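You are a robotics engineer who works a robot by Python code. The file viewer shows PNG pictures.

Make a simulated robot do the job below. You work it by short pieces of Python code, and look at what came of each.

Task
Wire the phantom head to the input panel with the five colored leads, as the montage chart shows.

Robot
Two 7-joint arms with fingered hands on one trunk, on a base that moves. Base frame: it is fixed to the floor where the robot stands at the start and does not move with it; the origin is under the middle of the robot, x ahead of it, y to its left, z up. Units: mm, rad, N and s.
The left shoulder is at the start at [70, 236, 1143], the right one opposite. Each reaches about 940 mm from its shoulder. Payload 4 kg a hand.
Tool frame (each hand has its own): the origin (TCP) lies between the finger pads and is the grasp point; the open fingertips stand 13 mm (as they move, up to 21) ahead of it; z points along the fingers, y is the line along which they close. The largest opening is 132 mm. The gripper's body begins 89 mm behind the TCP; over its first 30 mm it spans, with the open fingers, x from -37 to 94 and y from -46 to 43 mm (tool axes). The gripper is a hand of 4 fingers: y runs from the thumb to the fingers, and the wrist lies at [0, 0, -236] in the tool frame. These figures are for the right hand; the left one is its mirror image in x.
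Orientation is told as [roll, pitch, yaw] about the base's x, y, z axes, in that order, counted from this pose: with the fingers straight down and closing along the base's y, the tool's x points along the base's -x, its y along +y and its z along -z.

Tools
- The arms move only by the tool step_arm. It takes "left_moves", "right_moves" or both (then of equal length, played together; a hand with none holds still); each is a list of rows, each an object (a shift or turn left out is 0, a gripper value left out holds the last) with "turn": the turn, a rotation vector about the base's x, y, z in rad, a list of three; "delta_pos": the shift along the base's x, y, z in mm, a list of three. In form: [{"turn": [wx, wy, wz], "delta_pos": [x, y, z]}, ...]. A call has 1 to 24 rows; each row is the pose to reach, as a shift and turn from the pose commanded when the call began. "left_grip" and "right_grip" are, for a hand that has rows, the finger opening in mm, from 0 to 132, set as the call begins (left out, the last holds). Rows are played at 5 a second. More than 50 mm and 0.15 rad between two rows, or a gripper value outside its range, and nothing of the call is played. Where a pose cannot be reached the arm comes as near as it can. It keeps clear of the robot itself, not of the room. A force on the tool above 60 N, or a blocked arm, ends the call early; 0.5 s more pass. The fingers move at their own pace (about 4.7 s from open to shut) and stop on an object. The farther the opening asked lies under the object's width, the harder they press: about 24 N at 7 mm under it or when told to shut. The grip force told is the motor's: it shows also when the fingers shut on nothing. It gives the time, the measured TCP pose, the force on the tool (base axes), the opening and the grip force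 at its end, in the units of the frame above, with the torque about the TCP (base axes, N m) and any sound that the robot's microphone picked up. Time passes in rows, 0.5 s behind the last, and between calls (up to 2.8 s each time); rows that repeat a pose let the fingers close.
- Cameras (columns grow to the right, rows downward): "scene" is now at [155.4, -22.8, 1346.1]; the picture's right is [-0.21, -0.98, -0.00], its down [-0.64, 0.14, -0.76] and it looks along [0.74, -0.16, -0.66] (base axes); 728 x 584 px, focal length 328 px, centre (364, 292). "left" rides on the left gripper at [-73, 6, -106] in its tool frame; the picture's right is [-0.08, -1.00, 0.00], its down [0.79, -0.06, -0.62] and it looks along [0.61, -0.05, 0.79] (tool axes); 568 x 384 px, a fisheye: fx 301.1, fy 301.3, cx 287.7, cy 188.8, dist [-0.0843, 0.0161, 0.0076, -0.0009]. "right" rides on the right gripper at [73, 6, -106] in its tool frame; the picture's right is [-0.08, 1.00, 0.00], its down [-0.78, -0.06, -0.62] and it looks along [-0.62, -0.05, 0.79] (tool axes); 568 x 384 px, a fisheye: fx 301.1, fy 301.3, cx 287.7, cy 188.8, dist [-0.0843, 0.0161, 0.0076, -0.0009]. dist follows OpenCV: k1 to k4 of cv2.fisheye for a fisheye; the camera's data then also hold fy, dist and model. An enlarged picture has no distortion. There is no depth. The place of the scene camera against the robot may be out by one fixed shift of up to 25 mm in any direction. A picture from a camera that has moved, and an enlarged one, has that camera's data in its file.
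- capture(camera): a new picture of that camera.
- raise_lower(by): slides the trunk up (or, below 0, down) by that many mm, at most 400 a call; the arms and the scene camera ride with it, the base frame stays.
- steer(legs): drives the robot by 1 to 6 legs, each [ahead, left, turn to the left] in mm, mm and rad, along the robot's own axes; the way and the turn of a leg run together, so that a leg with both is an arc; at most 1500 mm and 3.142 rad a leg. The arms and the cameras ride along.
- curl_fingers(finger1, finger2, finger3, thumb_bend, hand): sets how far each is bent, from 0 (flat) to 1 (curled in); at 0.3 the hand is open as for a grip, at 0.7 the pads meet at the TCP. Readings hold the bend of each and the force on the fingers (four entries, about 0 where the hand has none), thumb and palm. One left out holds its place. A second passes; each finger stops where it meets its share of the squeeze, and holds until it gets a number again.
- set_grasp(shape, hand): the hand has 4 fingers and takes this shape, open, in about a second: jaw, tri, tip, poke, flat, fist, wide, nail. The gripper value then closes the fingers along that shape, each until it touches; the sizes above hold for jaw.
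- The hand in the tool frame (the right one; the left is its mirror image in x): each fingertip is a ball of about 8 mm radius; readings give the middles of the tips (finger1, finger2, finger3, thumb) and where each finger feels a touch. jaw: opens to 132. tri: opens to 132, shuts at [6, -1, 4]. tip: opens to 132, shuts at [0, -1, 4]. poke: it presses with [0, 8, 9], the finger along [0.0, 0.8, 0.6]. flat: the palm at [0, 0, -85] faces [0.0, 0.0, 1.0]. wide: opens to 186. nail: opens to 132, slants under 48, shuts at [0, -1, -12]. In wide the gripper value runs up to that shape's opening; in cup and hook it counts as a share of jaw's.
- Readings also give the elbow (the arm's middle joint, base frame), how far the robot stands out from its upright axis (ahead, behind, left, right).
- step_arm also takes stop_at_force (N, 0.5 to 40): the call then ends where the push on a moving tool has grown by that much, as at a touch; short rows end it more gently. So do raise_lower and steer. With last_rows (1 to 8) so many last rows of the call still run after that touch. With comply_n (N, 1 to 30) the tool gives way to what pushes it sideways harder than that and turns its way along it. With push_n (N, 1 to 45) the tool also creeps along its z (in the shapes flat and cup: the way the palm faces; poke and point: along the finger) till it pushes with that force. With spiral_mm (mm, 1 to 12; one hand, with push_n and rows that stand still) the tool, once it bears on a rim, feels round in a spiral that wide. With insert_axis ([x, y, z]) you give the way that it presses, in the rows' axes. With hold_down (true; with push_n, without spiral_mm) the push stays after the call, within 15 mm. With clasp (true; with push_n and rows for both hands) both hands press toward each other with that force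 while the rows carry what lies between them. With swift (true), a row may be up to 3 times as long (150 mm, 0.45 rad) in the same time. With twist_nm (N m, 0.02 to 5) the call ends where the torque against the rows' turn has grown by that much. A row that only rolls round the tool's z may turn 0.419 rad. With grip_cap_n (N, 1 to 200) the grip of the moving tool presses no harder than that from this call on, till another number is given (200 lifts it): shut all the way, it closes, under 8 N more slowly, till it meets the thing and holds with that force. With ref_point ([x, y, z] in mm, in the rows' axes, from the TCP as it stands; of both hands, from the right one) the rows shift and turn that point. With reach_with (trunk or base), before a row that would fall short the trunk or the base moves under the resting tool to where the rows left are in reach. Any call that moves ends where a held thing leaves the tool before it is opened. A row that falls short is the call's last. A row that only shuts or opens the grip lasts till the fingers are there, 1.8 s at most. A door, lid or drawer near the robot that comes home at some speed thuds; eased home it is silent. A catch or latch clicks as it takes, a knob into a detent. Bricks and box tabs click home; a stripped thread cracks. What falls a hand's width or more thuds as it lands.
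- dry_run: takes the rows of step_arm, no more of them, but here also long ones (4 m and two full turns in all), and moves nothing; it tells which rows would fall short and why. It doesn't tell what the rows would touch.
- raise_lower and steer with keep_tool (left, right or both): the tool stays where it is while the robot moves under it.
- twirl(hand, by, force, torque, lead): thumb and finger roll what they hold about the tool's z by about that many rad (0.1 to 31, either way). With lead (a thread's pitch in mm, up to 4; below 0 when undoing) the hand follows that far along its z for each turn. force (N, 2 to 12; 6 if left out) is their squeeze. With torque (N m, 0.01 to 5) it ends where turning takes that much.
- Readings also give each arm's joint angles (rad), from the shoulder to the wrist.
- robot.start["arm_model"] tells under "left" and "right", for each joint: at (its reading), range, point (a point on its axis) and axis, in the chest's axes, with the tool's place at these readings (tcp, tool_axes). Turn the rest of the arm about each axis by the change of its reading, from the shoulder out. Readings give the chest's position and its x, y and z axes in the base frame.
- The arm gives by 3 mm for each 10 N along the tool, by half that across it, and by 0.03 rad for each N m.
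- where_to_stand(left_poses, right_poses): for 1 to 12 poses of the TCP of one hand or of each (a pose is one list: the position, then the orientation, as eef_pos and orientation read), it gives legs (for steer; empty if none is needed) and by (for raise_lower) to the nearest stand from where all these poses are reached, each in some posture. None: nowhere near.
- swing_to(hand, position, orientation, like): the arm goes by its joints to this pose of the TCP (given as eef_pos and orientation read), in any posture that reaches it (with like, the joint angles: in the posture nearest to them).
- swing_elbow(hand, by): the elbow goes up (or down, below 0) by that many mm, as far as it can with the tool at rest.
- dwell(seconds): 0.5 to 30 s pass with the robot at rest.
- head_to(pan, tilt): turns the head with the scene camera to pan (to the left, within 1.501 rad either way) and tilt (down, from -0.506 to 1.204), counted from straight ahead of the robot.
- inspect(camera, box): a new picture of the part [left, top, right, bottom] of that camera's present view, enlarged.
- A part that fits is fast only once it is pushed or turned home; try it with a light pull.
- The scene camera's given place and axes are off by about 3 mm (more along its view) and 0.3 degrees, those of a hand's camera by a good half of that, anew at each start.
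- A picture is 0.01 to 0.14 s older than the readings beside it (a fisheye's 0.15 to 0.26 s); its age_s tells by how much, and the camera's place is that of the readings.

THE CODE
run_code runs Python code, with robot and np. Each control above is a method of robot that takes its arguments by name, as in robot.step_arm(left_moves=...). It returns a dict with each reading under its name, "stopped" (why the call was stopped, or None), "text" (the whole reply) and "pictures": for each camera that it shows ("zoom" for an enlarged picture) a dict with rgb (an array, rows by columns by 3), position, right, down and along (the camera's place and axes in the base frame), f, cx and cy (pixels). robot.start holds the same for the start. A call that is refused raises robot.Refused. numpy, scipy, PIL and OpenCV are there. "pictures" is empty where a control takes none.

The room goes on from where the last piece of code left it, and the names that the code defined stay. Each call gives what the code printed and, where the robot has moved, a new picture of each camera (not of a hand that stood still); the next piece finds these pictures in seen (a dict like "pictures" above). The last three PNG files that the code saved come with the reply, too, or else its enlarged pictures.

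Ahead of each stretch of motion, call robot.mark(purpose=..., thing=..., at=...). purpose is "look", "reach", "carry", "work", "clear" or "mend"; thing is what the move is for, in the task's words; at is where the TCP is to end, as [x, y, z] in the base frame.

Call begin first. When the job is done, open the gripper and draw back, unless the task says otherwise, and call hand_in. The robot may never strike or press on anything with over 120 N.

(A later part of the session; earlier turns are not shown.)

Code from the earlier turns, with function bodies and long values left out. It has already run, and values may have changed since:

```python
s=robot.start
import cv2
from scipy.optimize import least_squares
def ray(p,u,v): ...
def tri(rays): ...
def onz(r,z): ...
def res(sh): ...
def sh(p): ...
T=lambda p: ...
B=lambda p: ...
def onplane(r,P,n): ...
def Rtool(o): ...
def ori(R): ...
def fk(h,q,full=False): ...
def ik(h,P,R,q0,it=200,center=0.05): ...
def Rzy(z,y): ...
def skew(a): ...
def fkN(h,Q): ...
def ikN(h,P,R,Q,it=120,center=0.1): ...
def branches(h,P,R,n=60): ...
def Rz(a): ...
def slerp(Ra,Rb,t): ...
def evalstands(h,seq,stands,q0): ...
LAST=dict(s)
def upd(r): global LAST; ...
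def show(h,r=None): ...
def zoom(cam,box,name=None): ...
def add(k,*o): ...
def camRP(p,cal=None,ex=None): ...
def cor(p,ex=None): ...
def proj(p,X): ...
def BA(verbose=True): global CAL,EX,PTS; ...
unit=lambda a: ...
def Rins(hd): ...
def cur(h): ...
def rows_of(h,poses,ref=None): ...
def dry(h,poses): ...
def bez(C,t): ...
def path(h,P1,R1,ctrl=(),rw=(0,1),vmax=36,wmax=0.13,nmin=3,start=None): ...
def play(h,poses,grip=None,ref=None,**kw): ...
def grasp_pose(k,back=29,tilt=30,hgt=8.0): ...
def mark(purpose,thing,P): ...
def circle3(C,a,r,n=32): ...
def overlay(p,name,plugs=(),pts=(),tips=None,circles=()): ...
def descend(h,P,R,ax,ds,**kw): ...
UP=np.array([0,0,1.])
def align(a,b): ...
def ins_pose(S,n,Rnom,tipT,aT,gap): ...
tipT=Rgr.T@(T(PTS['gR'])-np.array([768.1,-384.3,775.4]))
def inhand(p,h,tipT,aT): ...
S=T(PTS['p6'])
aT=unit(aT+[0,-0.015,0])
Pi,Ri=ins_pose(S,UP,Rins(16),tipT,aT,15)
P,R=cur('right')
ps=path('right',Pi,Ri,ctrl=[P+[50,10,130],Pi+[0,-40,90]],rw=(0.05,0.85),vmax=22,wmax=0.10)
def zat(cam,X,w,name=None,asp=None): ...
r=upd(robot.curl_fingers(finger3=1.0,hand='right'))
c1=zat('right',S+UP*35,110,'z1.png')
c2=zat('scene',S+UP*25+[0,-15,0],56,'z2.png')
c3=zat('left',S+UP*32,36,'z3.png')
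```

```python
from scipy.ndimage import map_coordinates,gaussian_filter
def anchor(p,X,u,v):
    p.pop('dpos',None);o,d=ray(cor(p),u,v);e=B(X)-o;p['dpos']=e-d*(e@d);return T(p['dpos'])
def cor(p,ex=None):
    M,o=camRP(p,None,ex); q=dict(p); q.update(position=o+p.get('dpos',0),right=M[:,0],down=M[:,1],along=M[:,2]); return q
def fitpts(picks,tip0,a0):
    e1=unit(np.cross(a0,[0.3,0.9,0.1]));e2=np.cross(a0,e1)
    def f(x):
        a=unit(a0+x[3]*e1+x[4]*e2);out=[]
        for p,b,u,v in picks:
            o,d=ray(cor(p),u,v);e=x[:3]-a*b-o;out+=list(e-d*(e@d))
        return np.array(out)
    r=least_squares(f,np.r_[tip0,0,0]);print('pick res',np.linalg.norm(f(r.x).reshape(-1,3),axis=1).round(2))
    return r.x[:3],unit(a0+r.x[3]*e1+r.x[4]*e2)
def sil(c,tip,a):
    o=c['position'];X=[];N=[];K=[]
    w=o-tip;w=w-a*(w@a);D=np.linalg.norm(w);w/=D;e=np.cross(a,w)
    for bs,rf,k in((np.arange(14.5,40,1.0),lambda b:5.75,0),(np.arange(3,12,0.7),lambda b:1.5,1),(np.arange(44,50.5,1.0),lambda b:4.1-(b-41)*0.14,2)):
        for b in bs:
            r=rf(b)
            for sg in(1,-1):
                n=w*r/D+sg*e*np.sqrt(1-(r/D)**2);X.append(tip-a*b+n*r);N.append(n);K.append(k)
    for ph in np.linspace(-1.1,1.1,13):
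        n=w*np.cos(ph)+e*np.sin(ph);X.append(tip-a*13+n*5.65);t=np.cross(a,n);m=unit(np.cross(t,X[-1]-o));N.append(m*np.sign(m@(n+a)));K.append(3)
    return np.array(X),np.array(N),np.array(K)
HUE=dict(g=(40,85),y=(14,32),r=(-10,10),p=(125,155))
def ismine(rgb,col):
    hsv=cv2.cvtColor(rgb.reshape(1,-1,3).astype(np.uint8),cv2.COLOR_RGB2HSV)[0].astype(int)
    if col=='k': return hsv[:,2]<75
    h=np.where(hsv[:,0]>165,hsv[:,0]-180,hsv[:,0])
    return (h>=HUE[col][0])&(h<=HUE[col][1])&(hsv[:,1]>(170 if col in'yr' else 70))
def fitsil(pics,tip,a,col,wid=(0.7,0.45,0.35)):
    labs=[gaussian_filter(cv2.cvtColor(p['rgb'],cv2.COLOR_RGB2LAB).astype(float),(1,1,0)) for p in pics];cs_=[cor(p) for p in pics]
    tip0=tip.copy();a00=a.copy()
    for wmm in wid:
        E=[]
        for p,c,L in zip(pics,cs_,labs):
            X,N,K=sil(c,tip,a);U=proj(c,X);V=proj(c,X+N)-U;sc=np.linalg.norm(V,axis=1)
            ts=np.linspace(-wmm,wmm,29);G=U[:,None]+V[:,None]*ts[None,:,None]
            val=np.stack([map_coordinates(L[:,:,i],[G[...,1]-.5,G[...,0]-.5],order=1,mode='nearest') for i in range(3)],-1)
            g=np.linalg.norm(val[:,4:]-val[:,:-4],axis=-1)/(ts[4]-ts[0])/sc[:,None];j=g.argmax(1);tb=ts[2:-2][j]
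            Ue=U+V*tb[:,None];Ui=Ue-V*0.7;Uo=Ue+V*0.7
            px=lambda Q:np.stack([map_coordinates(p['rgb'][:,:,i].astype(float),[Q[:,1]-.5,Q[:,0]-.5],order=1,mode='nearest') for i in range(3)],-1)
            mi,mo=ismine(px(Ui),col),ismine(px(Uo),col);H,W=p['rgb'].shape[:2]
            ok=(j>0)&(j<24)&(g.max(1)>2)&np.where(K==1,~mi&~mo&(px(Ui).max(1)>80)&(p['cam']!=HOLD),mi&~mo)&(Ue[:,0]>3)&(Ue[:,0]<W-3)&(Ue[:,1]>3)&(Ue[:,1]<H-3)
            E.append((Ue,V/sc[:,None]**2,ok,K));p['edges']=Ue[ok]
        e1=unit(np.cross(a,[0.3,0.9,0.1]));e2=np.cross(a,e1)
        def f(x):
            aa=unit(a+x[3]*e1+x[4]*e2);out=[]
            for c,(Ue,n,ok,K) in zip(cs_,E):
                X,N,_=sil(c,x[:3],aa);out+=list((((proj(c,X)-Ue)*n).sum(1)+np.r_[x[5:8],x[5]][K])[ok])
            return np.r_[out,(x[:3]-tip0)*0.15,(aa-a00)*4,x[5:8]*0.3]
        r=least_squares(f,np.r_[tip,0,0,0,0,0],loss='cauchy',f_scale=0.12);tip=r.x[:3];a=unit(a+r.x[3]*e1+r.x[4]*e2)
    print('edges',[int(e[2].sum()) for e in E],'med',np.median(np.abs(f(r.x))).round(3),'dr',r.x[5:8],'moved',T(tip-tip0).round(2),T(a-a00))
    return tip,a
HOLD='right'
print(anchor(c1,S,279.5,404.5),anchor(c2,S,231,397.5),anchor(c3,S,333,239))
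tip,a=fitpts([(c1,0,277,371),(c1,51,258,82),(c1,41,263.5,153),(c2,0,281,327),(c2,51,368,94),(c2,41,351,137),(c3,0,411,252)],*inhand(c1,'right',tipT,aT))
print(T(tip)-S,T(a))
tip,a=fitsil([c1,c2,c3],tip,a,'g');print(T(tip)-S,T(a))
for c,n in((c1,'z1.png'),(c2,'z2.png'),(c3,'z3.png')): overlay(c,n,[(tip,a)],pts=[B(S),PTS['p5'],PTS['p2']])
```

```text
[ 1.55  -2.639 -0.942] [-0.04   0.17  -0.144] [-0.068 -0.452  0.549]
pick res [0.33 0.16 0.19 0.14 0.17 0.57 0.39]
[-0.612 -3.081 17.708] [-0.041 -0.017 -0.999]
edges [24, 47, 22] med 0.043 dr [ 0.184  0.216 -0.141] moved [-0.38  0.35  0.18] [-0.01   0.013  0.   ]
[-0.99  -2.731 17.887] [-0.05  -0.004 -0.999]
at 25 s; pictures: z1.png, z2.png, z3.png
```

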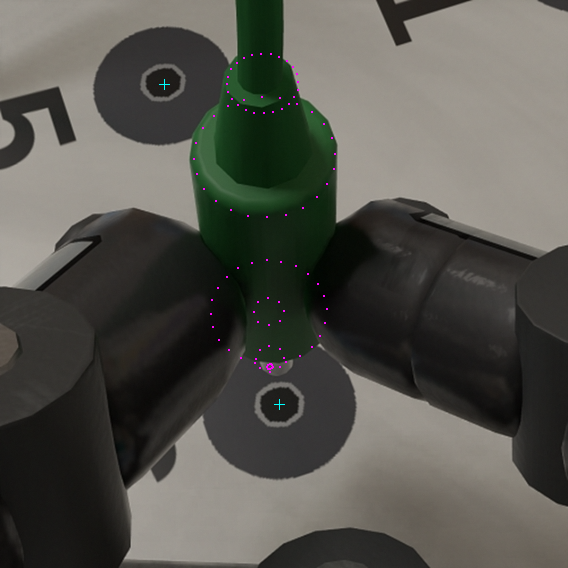

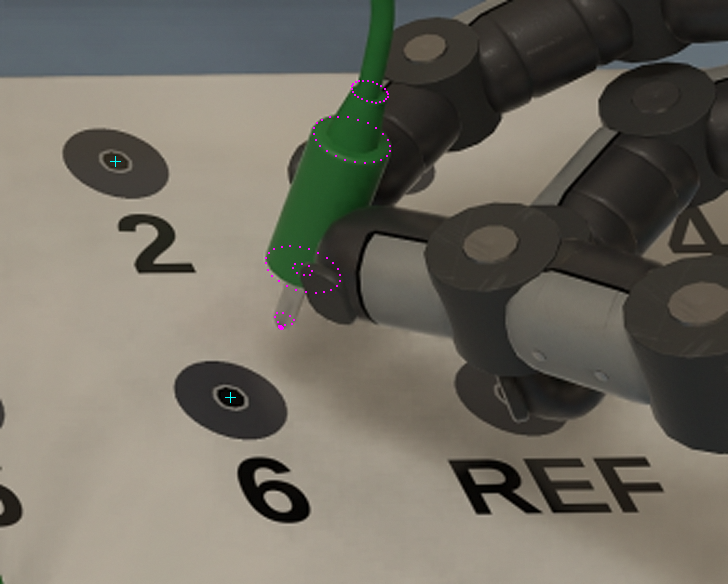

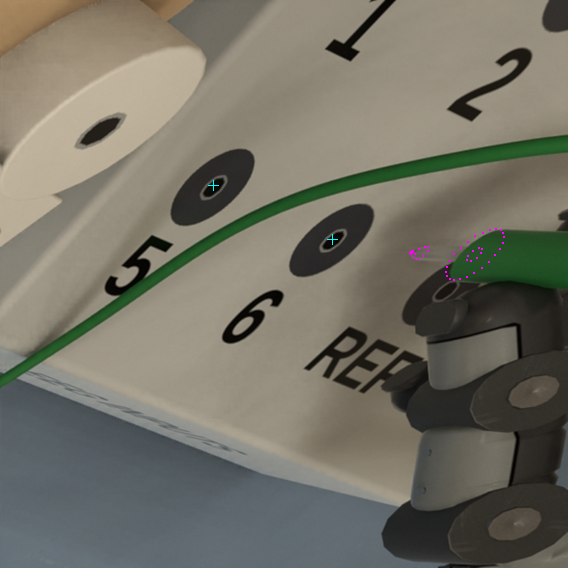

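```python
def setinhand(h,tip,a):
    P,R=cur(h);return R.T@(np.array(tip)-P),R.T@unit(a)
tipT,aT=setinhand('right',S+[-0.65,-2.85,17.8],[-0.042,-0.008,-1])
D0=c1['dpos'].copy()
P,R=cur('right');Pi,Ri=ins_pose(S,UP,R,tipT,aT,0)
r=descend('right',Pi,Ri,UP,[15,11,7,4,2.5,2.5])
c1=zat('right',S+UP*15,110,'z1.png');c2=zat('scene',S+UP*15+[0,-10,0],48,'z2.png');c3=zat('left',S+UP*10,24,'z3.png')
```

```text
t 26.5 stop None | T pos [ 889.3 -142.   841.4] ori [0.106, 1.062, -1.955] F(T) [0.2 0.2 0.1] tq [-0.04, -0.01, -0.01] w 92.0 gf 3.1
   tips [[22.8, 91.1, -3.8], [-0.4, 8.8, 4.4], [-22.4, -21.5, -17.9], [-0.5, -13.7, 3.3]] ff [0.0, 3.0, 0.0, 0.0, 2.9, 0.0] bend [0.14, 0.69, 0.87, 0.67] q [-1.112, 1.787, 0.487, 1.428, -0.007, 0.939, 2.658]
    {'right_touch': [None, [1.4, 3.7, 6.7], None, [1.7, -6.0, 6.2]], "right joints allow a turn about the tool's z of": [0.349, -6.283]}
at 26 s; pictures: scene, right, z1.png, z2.png, z3.png
```

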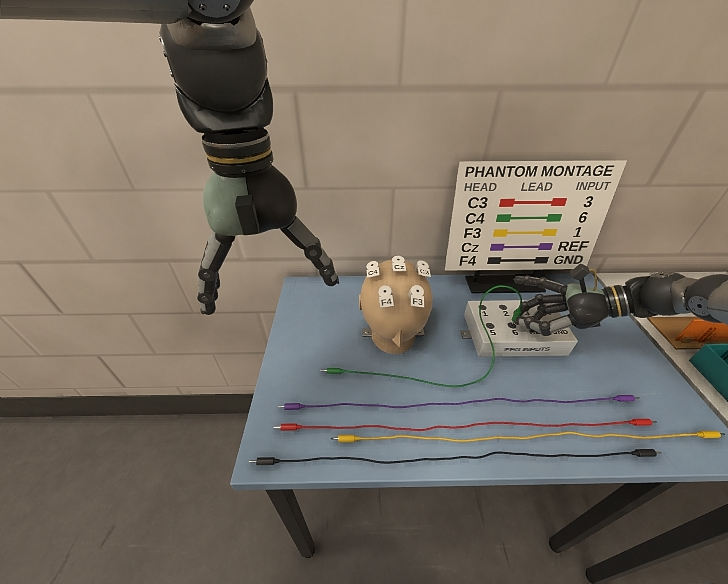

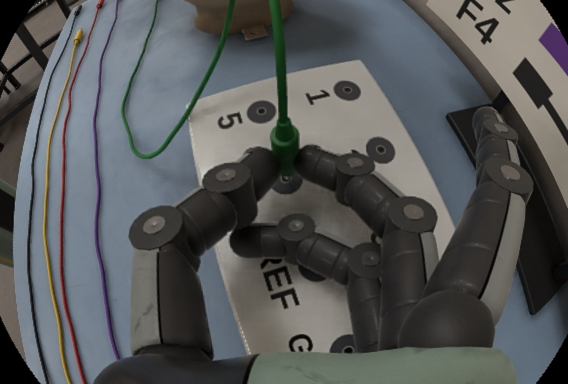

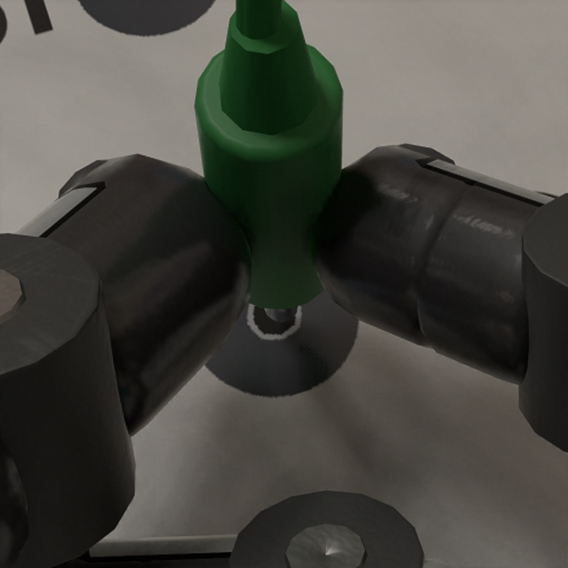

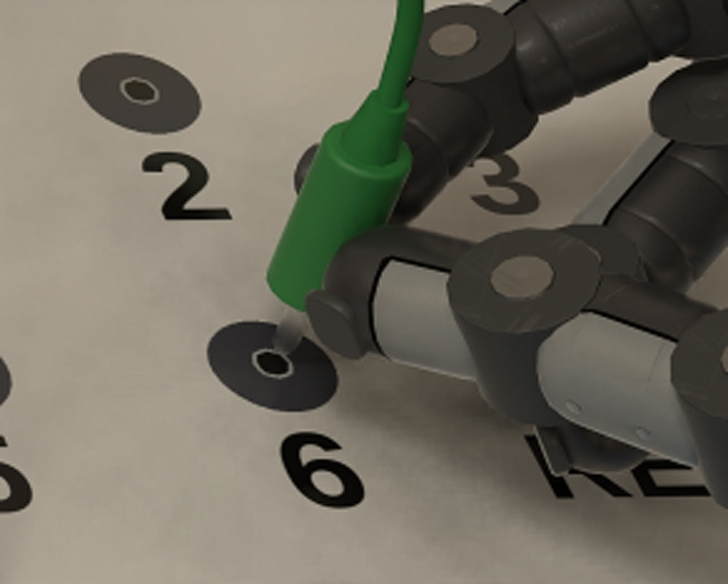

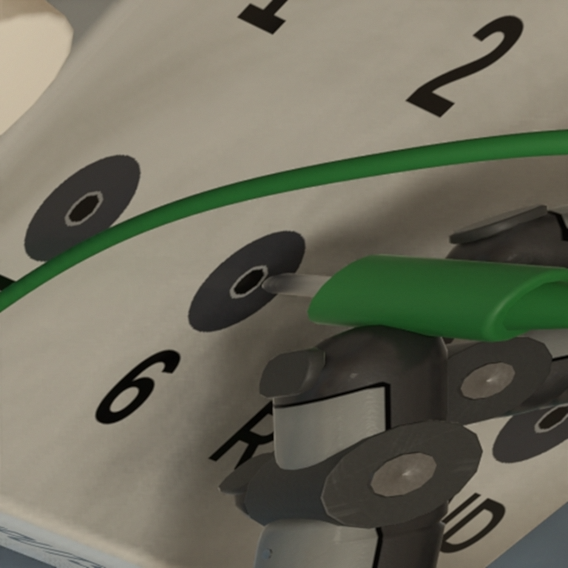

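```python
print(anchor(c1,S,274,319),anchor(c2,S,272.7,363),anchor(c3,S,249,280.5))
tip,a=fitpts([(c1,0,281.5,319),(c1,51,263,30),(c1,41,269,100),(c2,0,282,352),(c2,51,391,100),(c2,41,369,148),(c3,0,263,284)],*inhand(c1,'right',tipT,aT))
print(T(tip)-S,T(a)); print(Pi+UP*2.5-cur('right')[0])
```

```text
[ 0.271 -3.021 -1.308] [-0.064  0.144 -0.15 ] [-0.017 -0.482  0.6  ]
pick res [0.39 0.1  0.33 0.21 0.24 0.31 0.4 ]
[ 0.181 -0.989  2.228] [-0.001 -0.003 -1.   ]
[-0.234  0.34   0.122]
at 26 s; pictures: none, as the robot has not moved
```

```python
tipT,aT=setinhand('right',S+[0.3,-0.95,2.2],[0,0,-1])
P,R=cur('right');Pi,Ri=ins_pose(S,UP,R,tipT,aT,0)
mark('work','green lead, press its plug into input 6',Pi-UP*13)
r=descend('right',Pi,Ri,UP,[2,1.3,0.5,-0.5]+list(np.arange(-1.5,-14,-1.0)),stop_at_force=3.5)
print('depth',(Pi-cur('right')[0]))
c1=zat('right',S+UP*15,110,'z1.png');c2=zat('scene',S+UP*15+[0,-10,0],48,'z2.png');c3=zat('left',S+UP*10,24,'z3.png')
```

```text
t 30.3 stop stopped in row 17 (right hand): the force on the tool changed by as much as was asked; the commanded pose now lies on the row's line, as far along as the tool got | T pos [ 890.  -142.1  829.6] ori [0.105, 1.062, -1.957] F(T) [-0.2 -1.5  0.9] tq [-0.01, 0.03, 0.01] w 89.9 gf 1.5
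   tips [[22.8, 91.1, -3.8], [-0.4, 7.0, 4.4], [-22.8, -21.3, -22.0], [0.3, -11.0, 2.0]] ff [0.0, 1.6, 0.2, 0.0, 1.4, 0.0] bend [0.14, 0.71, 0.89, 0.68] q [-1.162, 1.815, 0.468, 1.407, 0.099, 0.934, 2.707]
    {'right_touch': [None, [1.6, 1.9, 8.4], None, [1.6, -5.4, 8.7]], "right joints allow a turn about the tool's z of": [0.175, -6.283], 'stopped in row 17 (right hand)': "the force on the tool changed by as much as was asked; the commanded pose now lies on the row's line, as far along as the tool got"}
depth [-1.045  1.11   9.6  ]
at 30 s; pictures: scene, right, z1.png, z2.png, z3.png
```

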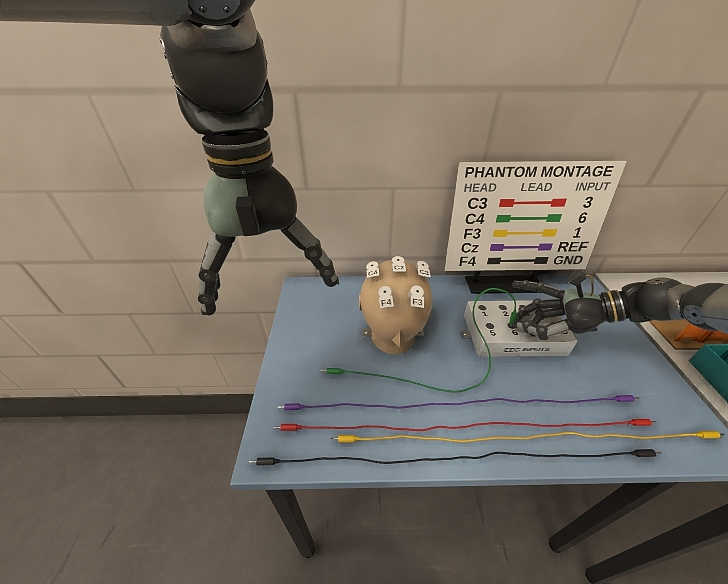

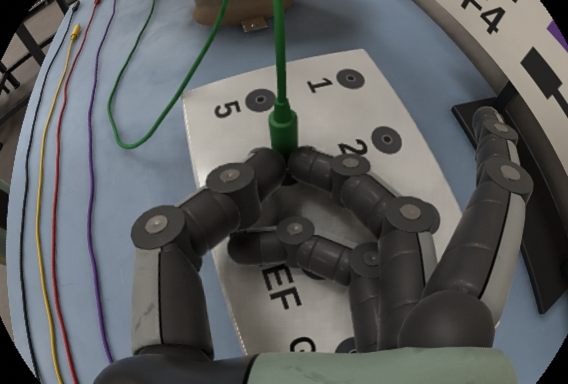

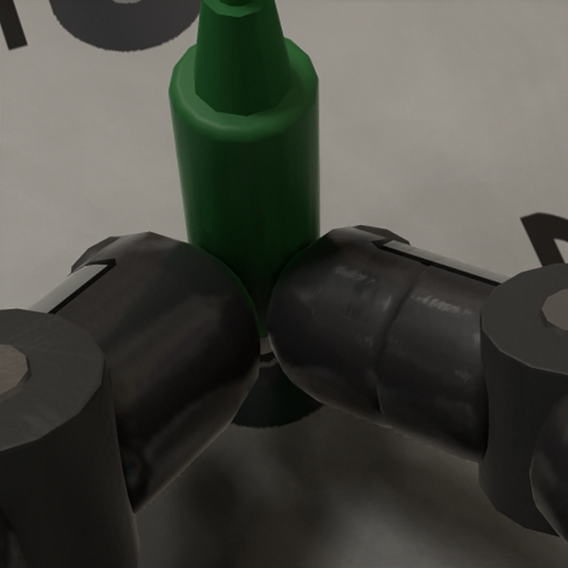

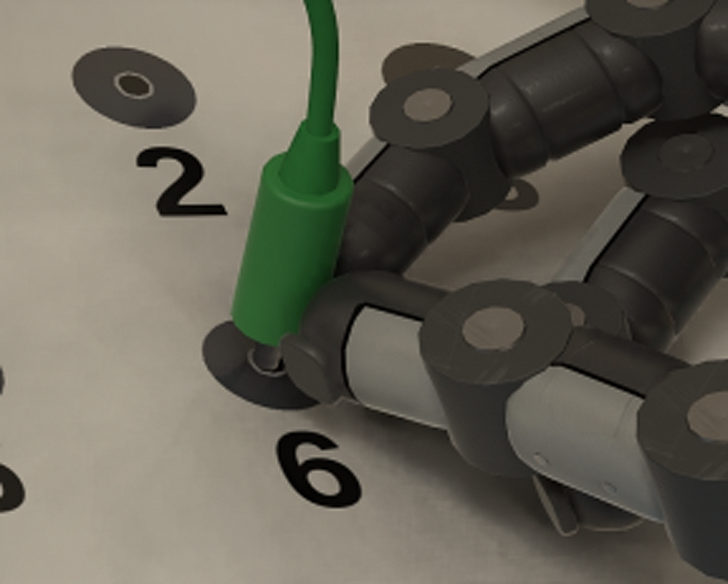

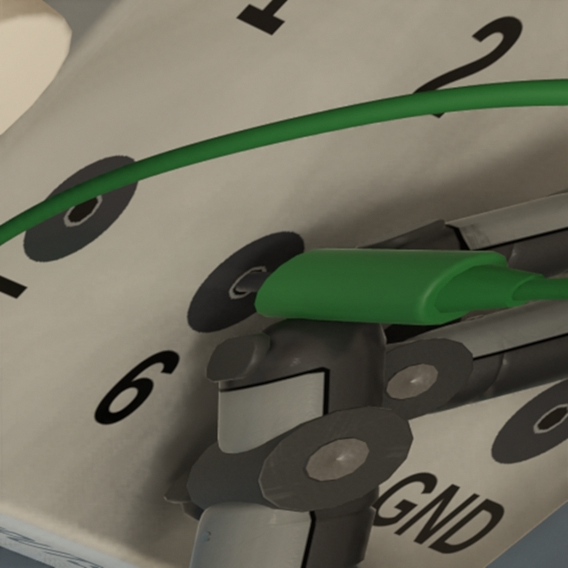

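```python
print(anchor(c1,S,263,366),anchor(c2,S,268,361),anchor(c3,S,247.5,281.5))
tip,a=fitpts([(c1,41,244,82),(c2,51,321,130),(c2,41,308,180),(c2,9,267,361),(c3,51,533,289)],B(S-UP*4),-UP)
print(T(tip)-S,T(a))
tip,a=fitsil([c1,c2,c3],tip,a,'g',wid=(1.2,0.8,0.5,0.35));print(T(tip)-S,T(a))
for c,n in((c1,'z1.png'),(c2,'z2.png'),(c3,'z3.png')): overlay(c,n,[(tip,a)],pts=[B(S),PTS['p5'],PTS['p2']],circles=[(B(S),UP,9)])
print(LAST['text'])
```

```text
[ 1.915 -0.517  0.013] [-0.054  0.063 -0.09 ] [ 0.271 -0.382  0.55 ]
pick res [2.12 1.3  0.43 0.44 0.11]
[-5.977  3.059 -3.228] [-0.141 -0.068 -0.988]
edges [6, 42, 8] med 0.055 dr [ 0.163 -0.132 -0.065] moved [ 0.4  -0.11  1.52] [ 0.011  0.003 -0.002]
[-5.579  2.945 -1.706] [-0.13  -0.065 -0.989]
time_s: 30.3
left_eef_pos: [768.0, 168.1, 1073.0]
left_orientation: [0.001, 0.003, -0.003]
left_force: [0.4, -0.6, -0.9]
left_ft_torque: [-0.02, 0.01, 0.01]
left_width: 131.9
left_grasp_force: 0.1
left_shape: jaw
left_bend: [0.3, 0.3, 0.3, 0.3]
left_finger forces: [0.0, 0.0, 0.0, 0.1, 0.0, 0.0]
left_fingertips: [[-22.0, 74.3, 4.8], [-0.7, 74.2, 5.2], [22.9, 73.8, 5.5], [-0.5, -76.0, 4.3]]
left_joint angles: [2.323, 0.257, -1.831, 1.667, -1.459, 0.714, -1.789]
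left_elbow: [613.5, 421.3, 1374.2]
right_eef_pos: [846.0, -310.8, 829.6]
right_orientation: [0.105, 1.062, -1.957]
right_force: [-0.5, -1.4, 0.9]
right_ft_torque: [-0.01, 0.03, 0.01]
right_width: 89.9
right_grasp_force: 1.5
right_shape: fingers
right_bend: [0.14, 0.71, 0.89, 0.68]
right_finger forces: [0.0, 1.6, 0.2, 0.0, 1.4, 0.0]
right_fingertips: [[22.8, 91.1, -3.8], [-0.4, 7.0, 4.4], [-22.8, -21.3, -22.0], [0.3, -11.0, 2.0]]
right_touch: [-, [1.6, 1.9, 8.4], -, [1.6, -5.4, 8.7]]
right_joint angles: [-1.162, 1.815, 0.468, 1.407, 0.099, 0.934, 2.707]
right_elbow: [455.5, -440.2, 1157.8]
right joints allow a turn about the tool's z of: [0.175, -6.283]
trunk travel left (down, up): [-622.0, 318.0]
robot x, y, heading: [285.1, 127.7, -0.005]
stands out: [657.0, 288.0, 359.0, 680.0]
chest position: [288.2, 126.5, 1143.4]
chest axes: [[1.0, -0.0032, -0.003], [0.0032, 1.0, 0.002], [0.003, -0.002, 1.0]]
head pan, tilt: [-0.209, 0.712]
stopped in row 17 (right hand): the force on the tool changed by as much as was asked; the commanded pose now lies on the row's line, as far along as the tool got
at 30 s; pictures: z1.png, z2.png, z3.png
```

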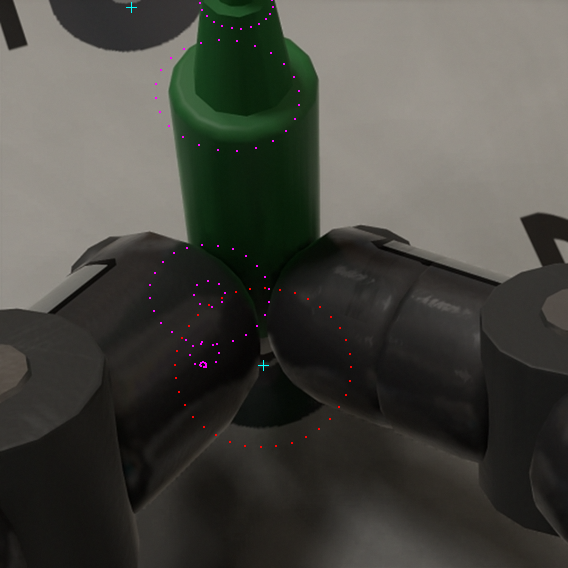

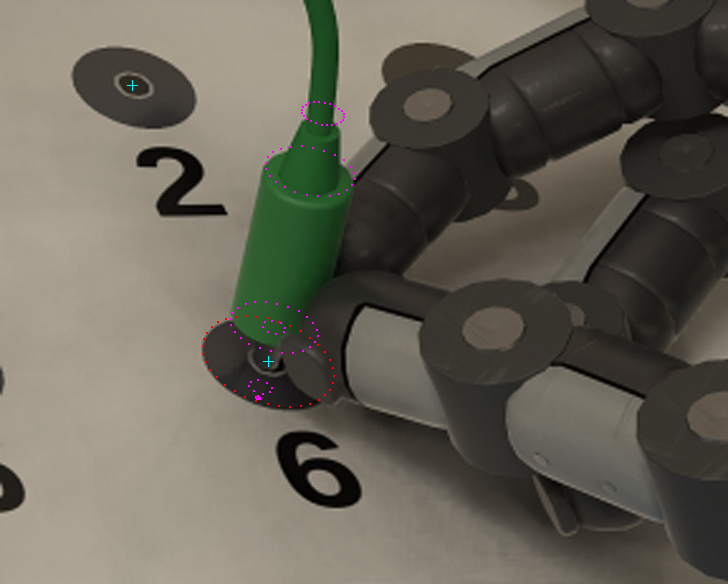

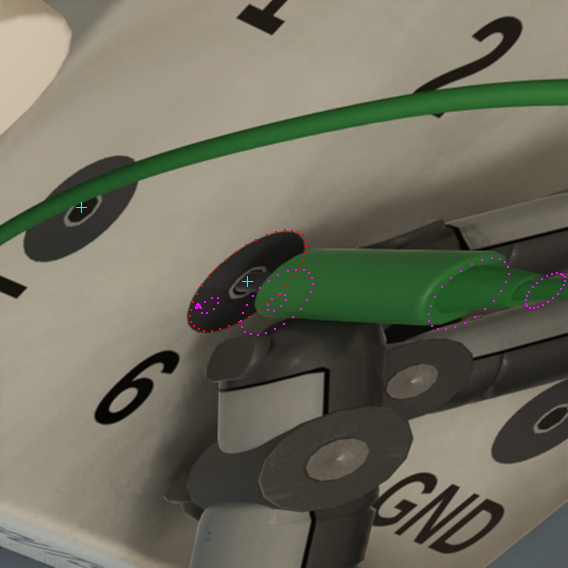

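```python
def fitin(picks,S,n):
    n=B(n);e1=unit(np.cross(n,[0.3,0.9,0.1]));e2=np.cross(n,e1)
    def f(x):
        a=unit(-n+x[1]*e1+x[2]*e2);out=[]
        for p,b,u,v in picks:
            o,d=ray(cor(p),u,v);e=B(S)+a*(x[0]-b)-o;out+=list(e-d*(e@d))
        return np.r_[out,x[1:]*0.5]
    r=least_squares(f,[5,0,0]);a=unit(-n+r.x[1]*e1+r.x[2]*e2)
    print('depth',r.x[0].round(2),'axis',T(a),'res',np.linalg.norm(f(r.x)[:-2].reshape(-1,3),axis=1).round(2))
    return B(S)+a*r.x[0],a
print(anchor(c1,S,270,346))
tip,a=fitin([(c1,41,244,82),(c2,51,321,128),(c2,41,308,178),(c3,51,533,289),(c3,41,462,287)],S,UP)
for c,n in((c1,'z1.png'),(c2,'z2.png'),(c3,'z3.png')): overlay(c,n,[(tip,a)],pts=[B(S),PTS['p5'],PTS['p2']],circles=[(B(S),UP,9),(PTS['p5'],UP,9)])
```

```text
[ 0.644 -2.023 -0.873]
depth 3.72 axis [-0.014 -0.137 -0.99 ] res [0.47 0.47 0.16 0.52 0.4 ]
at 30 s; pictures: z1.png, z2.png, z3.png
```

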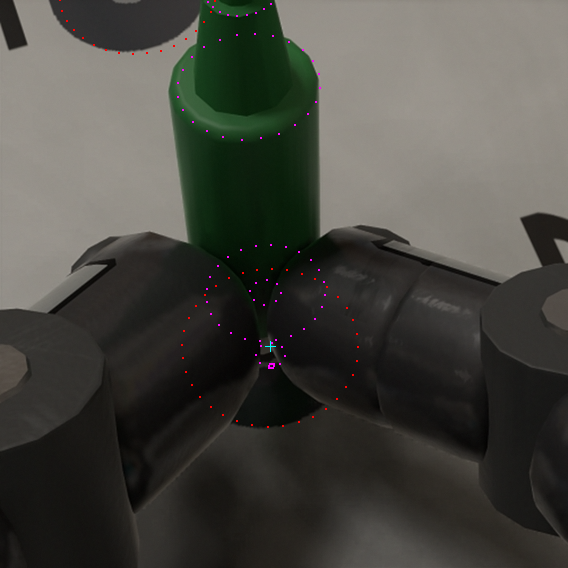

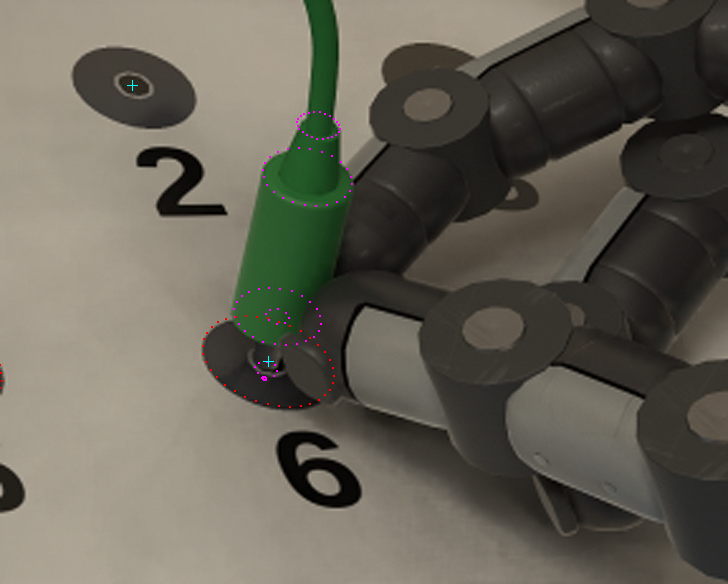

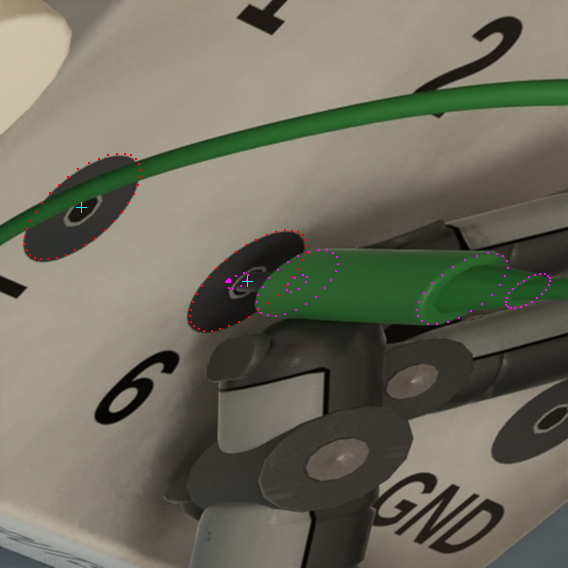

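```python
mark('reach','green lead, deeper grip on its plug in input 6',S+[0,0,33])
r=upd(robot.curl_fingers(finger2=0.63,thumb_bend=0.62,finger3=1.0,hand='right'));show('right');print(r.get('right_touch'),r['right_shape'])
c1=zat('right',S+UP*20,120,'z1.png');c2=zat('scene',S+UP*15+[0,-10,0],48,'z2.png');c3=zat('left',S+UP*10,24,'z3.png')
```

```text
t 31.6 stop None | T pos [ 889.1 -142.1  828.1] ori [0.105, 1.062, -1.955] F(T) [-0.2  0.9 -0.3] tq [-0.02, -0.01, 0.0] w 101.4 gf 0.1
   tips [[22.8, 91.1, -3.8], [-0.7, 19.1, 4.3], [-23.4, -21.5, -41.5], [0.3, -22.4, 2.9]] ff [0.0, 0.0, 0.0, 0.1, 0.0, 0.1] bend [0.14, 0.63, 0.99, 0.62] q [-1.164, 1.815, 0.468, 1.41, 0.099, 0.932, 2.707]
None fingers
at 32 s; pictures: scene, right, z1.png, z2.png, z3.png
```

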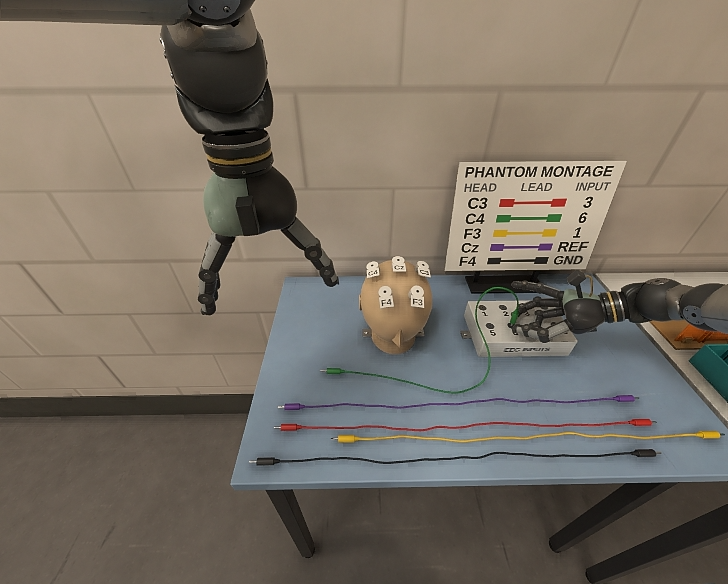

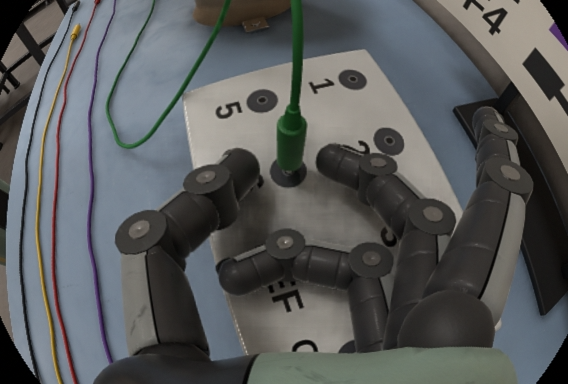

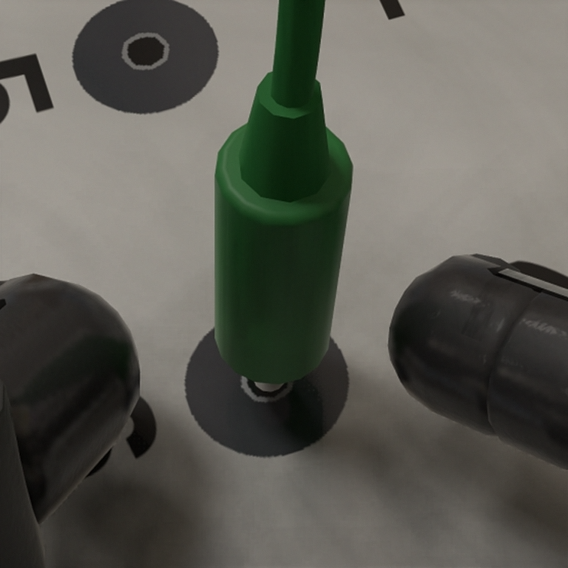

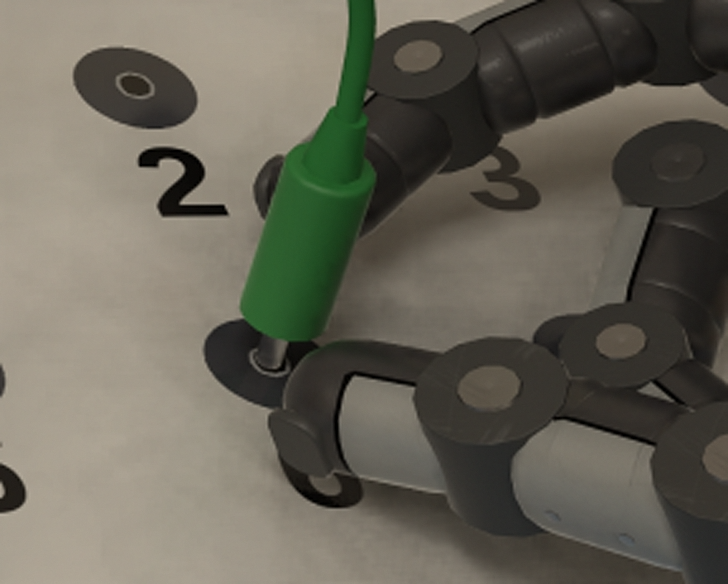

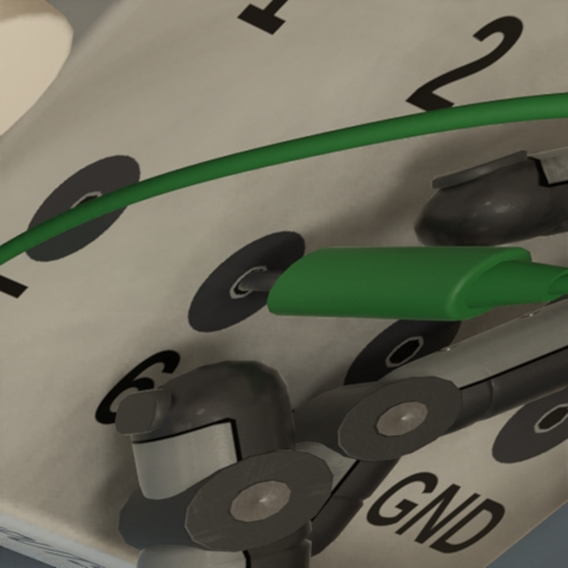

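```python
print(anchor(c1,S,266.5,380),anchor(c2,S,269.5,360.5),anchor(c3,S,248.5,281))
tip,a=fitin([(c1,41,284.5,168),(c1,51,291,92),(c2,51,348,114),(c2,41,331,165),(c3,41,492,283)],S,UP)
off=T(c1['dpos'])+np.array([0,0,2.0])   # true hand = reading + off
off=np.array([0.6,-3.0,1.0])
def Relev(hd,el):
    e=np.radians(el);return Rz(-np.radians(hd))@Rzy([0,np.cos(e),-np.sin(e)],[1,0,0])
R2=Relev(24,40);fw=unit(R2[:,2]*[1,1,0])
C=T(tip-a*33)+fw*1.0;P2=C-off-R2@np.array([0,-1.6,3.8]);print(C-S,P2)
P,R=cur('right')
r=play('right',path('right',P2,R2,nmin=5)+[(P2,R2)])
c1=zat('right',S+UP*20,120,'z1.png');c2=zat('scene',S+UP*15+[0,-10,0],48,'z2.png');c3=zat('left',S+UP*20,30,'z3.png')
for c,n in((c1,'z1.png'),(c2,'z2.png'),(c3,'z3.png')): overlay(c,n,[(tip,a)],pts=[B(S)],tips='right')
```

```text
[ 1.66  -1.334 -0.399] [-0.134  0.113 -0.196] [ 0.075 -0.399  0.521]
depth 3.99 axis [-0.07  -0.033 -0.997] res [0.21 0.12 0.39 0.13 0.19]
[ 2.433  1.871 28.925] [ 892.214 -132.522  840.149]
t 33.1 stop None | T pos [ 890.6 -130.4  840.1] ori [0.001, 0.871, -2.183] F(T) [ 0.7  0.7 -0.3] tq [-0.01, -0.01, -0.01] w 101.4 gf 0.1
   tips [[22.8, 91.1, -3.8], [-0.7, 19.1, 4.3], [-23.2, -22.3, -43.5], [0.3, -22.4, 2.9]] ff [0.0, 0.0, 0.0, 0.0, 0.1, 0.1] bend [0.14, 0.63, 1.0, 0.62] q [-0.808, 1.796, 0.312, 1.599, -0.284, 0.665, 2.695]
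    {"right joints allow a turn about the tool's z of": [0.349, -6.283]}
at 33 s; pictures: scene, right, z1.png, z2.png, z3.png
```

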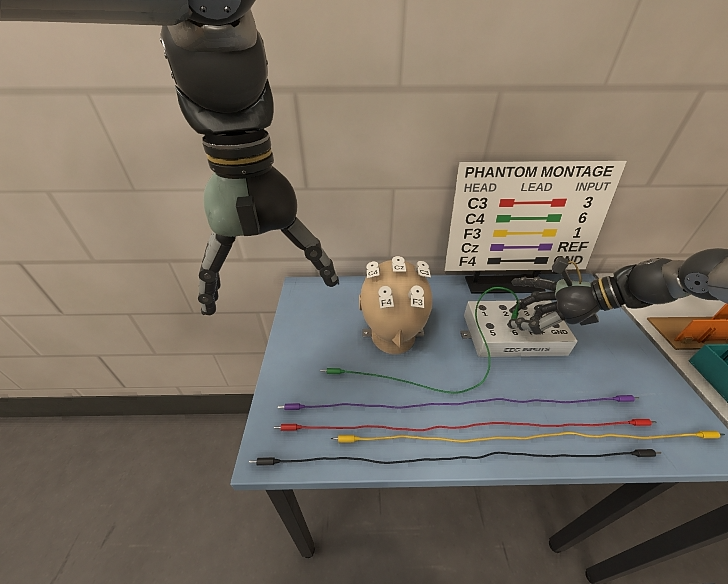

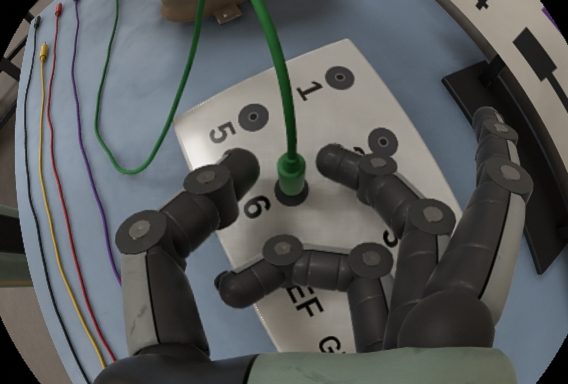

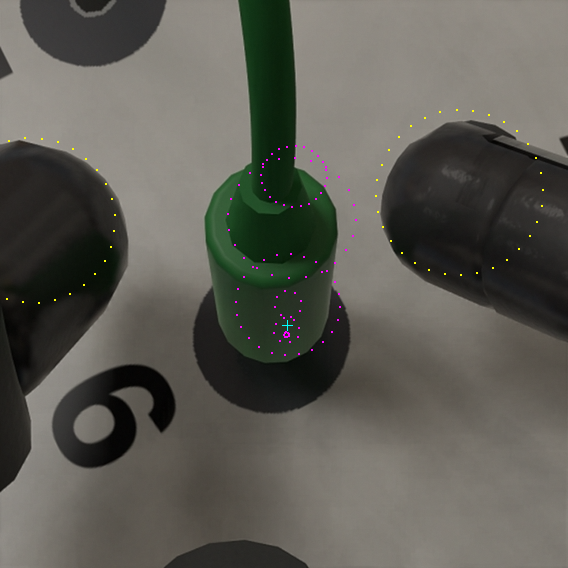

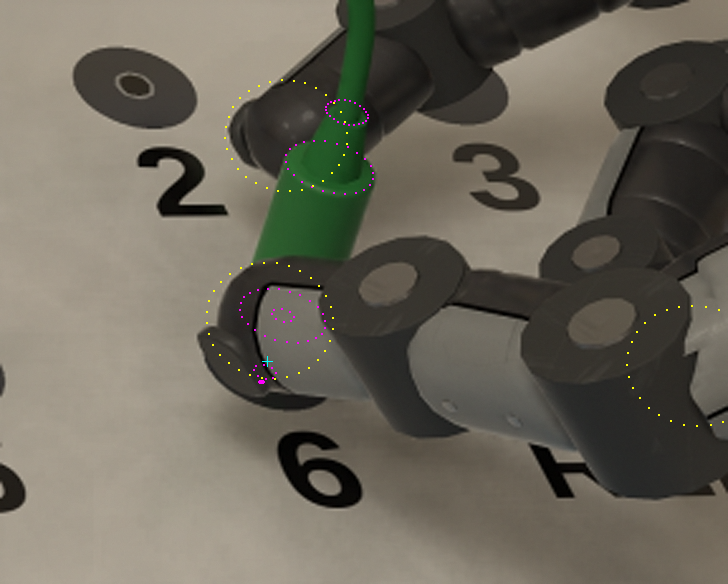

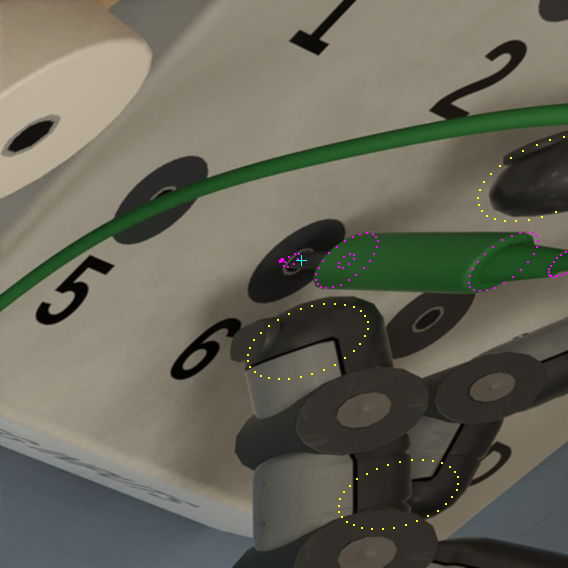

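```python
P,R=cur('right')
r=play('right',[(P-fw*1.5,R),(P-fw*2.8,R)])
r=upd(robot.curl_fingers(finger2=0.8,thumb_bend=0.8,hand='right'));show('right');print(r.get('right_touch'),r['right_shape'])
c1=zat('right',S+UP*20,120,'z1.png');c2=zat('scene',S+UP*15+[0,-10,0],48,'z2.png');c3=zat('left',S+UP*20,30,'z3.png')
```

```text
t 33.7 stop None | T pos [ 892.6 -133.8  839.9] ori [0.001, 0.871, -2.181] F(T) [-0.1 -0.3 -0.3] tq [0.0, -0.02, 0.01] w 101.4 gf 0.2
   tips [[22.8, 91.1, -3.8], [-0.7, 19.1, 4.3], [-23.2, -22.3, -43.5], [0.3, -22.4, 2.9]] ff [0.0, 0.1, 0.0, 0.0, 0.1, 0.1] bend [0.14, 0.63, 1.0, 0.62] q [-0.806, 1.794, 0.311, 1.592, -0.286, 0.672, 2.691]
    {"right joints allow a turn about the tool's z of": [0.349, -6.283]}
t 34.9 stop None | T pos [ 893.  -133.6  840.2] ori [0.001, 0.871, -2.181] F(T) [ 0.1 -0.9  0.2] tq [0.01, 0.0, 0.02] w 79.2 gf 13.9
   tips [[22.8, 91.1, -3.8], [0.0, 22.4, 6.0], [-23.2, -22.3, -43.5], [-0.4, 0.5, -3.1]] ff [0.0, 14.2, 0.0, 0.0, 14.2, 0.1] bend [0.14, 0.61, 1.0, 0.73] q [-0.806, 1.796, 0.311, 1.592, -0.286, 0.672, 2.693]
[None, [0.9, 18.1, 3.4], None, [-0.5, 5.4, -0.3]] fingers
at 35 s; pictures: scene, right, z1.png, z2.png, z3.png
```

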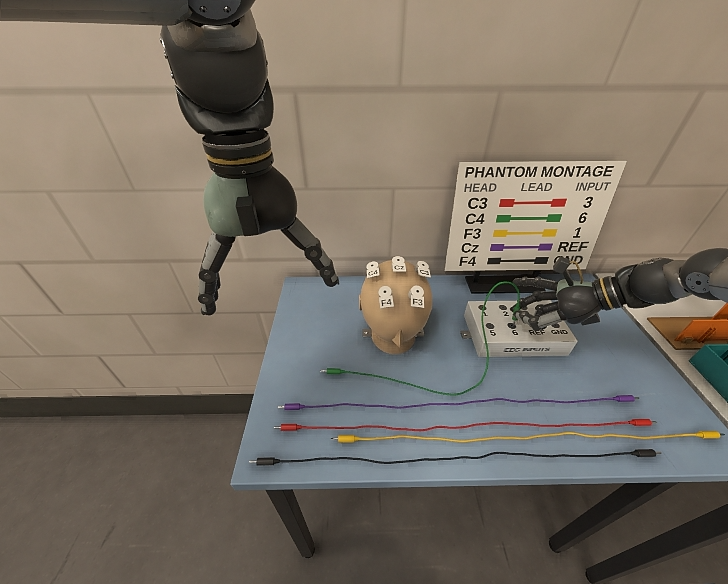

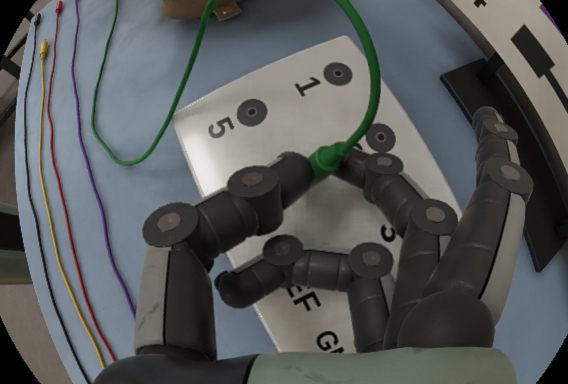

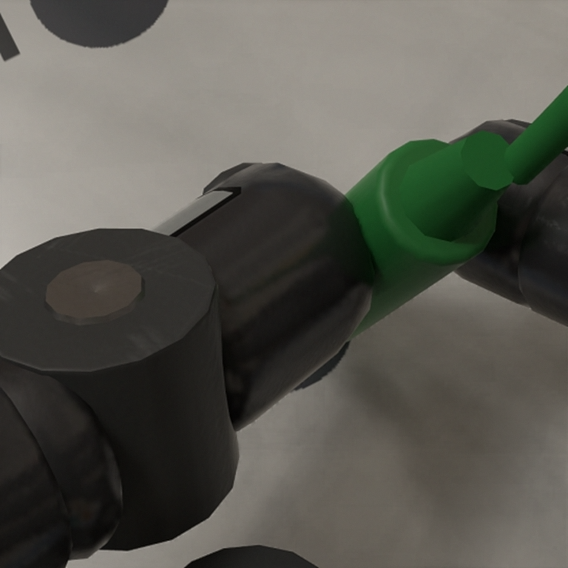

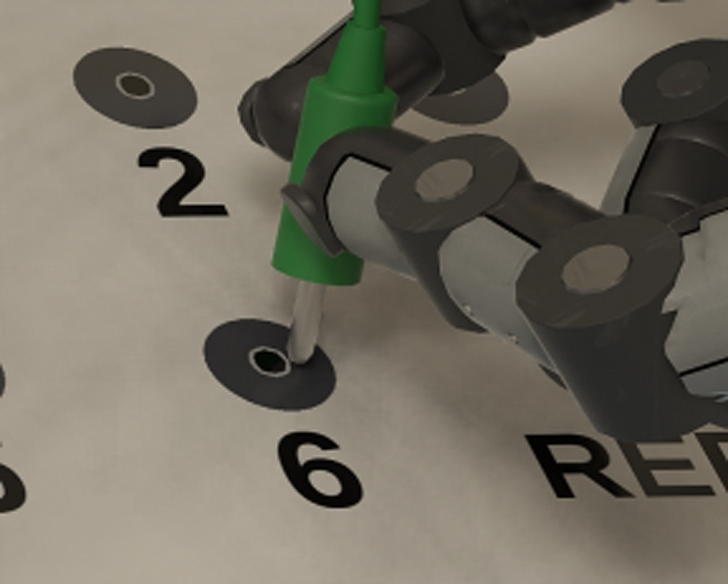

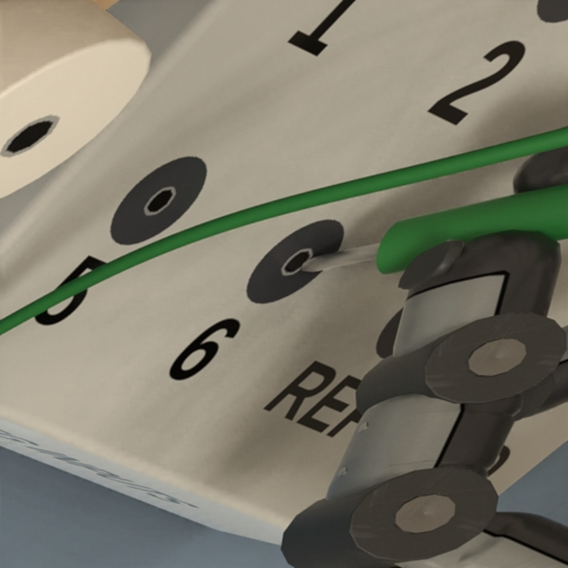

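```python
print(anchor(c2,S,269.5,360.5),anchor(c3,S,296,261.5))
c1['dpos']=B([1.3,-0.3,0.5])
a0=B(unit([-0.45,0.1,-0.88]))
tip,a=fitpts([(c1,51,487,160),(c1,41,438,203),(c2,0,300,363),(c2,51,364,27),(c2,41,353,88),(c3,0,302,266),(c3,13,398,246)],B(S+UP*2),a0)
print(T(tip)-S,T(a))
tip,a=fitsil([c1,c2,c3],tip,a,'g',wid=(1.0,0.7,0.5,0.35));print(T(tip)-S,T(a))
for c,n in((c1,'z1.png'),(c2,'z2.png'),(c3,'z3.png')): overlay(c,n,[(tip,a)],pts=[B(S)],circles=[(B(S),UP,9),(PTS['p5'],UP,9)])
```

```text
[-0.134  0.113 -0.196] [ 0.33  -0.385  0.569]
pick res [0.39 0.9  1.2  0.52 1.02 1.15 0.77]
[-0.136 -3.256  0.953] [-0.378  0.046 -0.925]
edges [0, 61, 31] med 0.054 dr [ 0.168  0.18  -0.212] moved [ 0.68 -1.03 -0.  ] [-0.019  0.015  0.009]
[ 0.544 -4.286  0.95 ] [-0.398  0.06  -0.916]
at 35 s; pictures: z1.png, z2.png, z3.png
```

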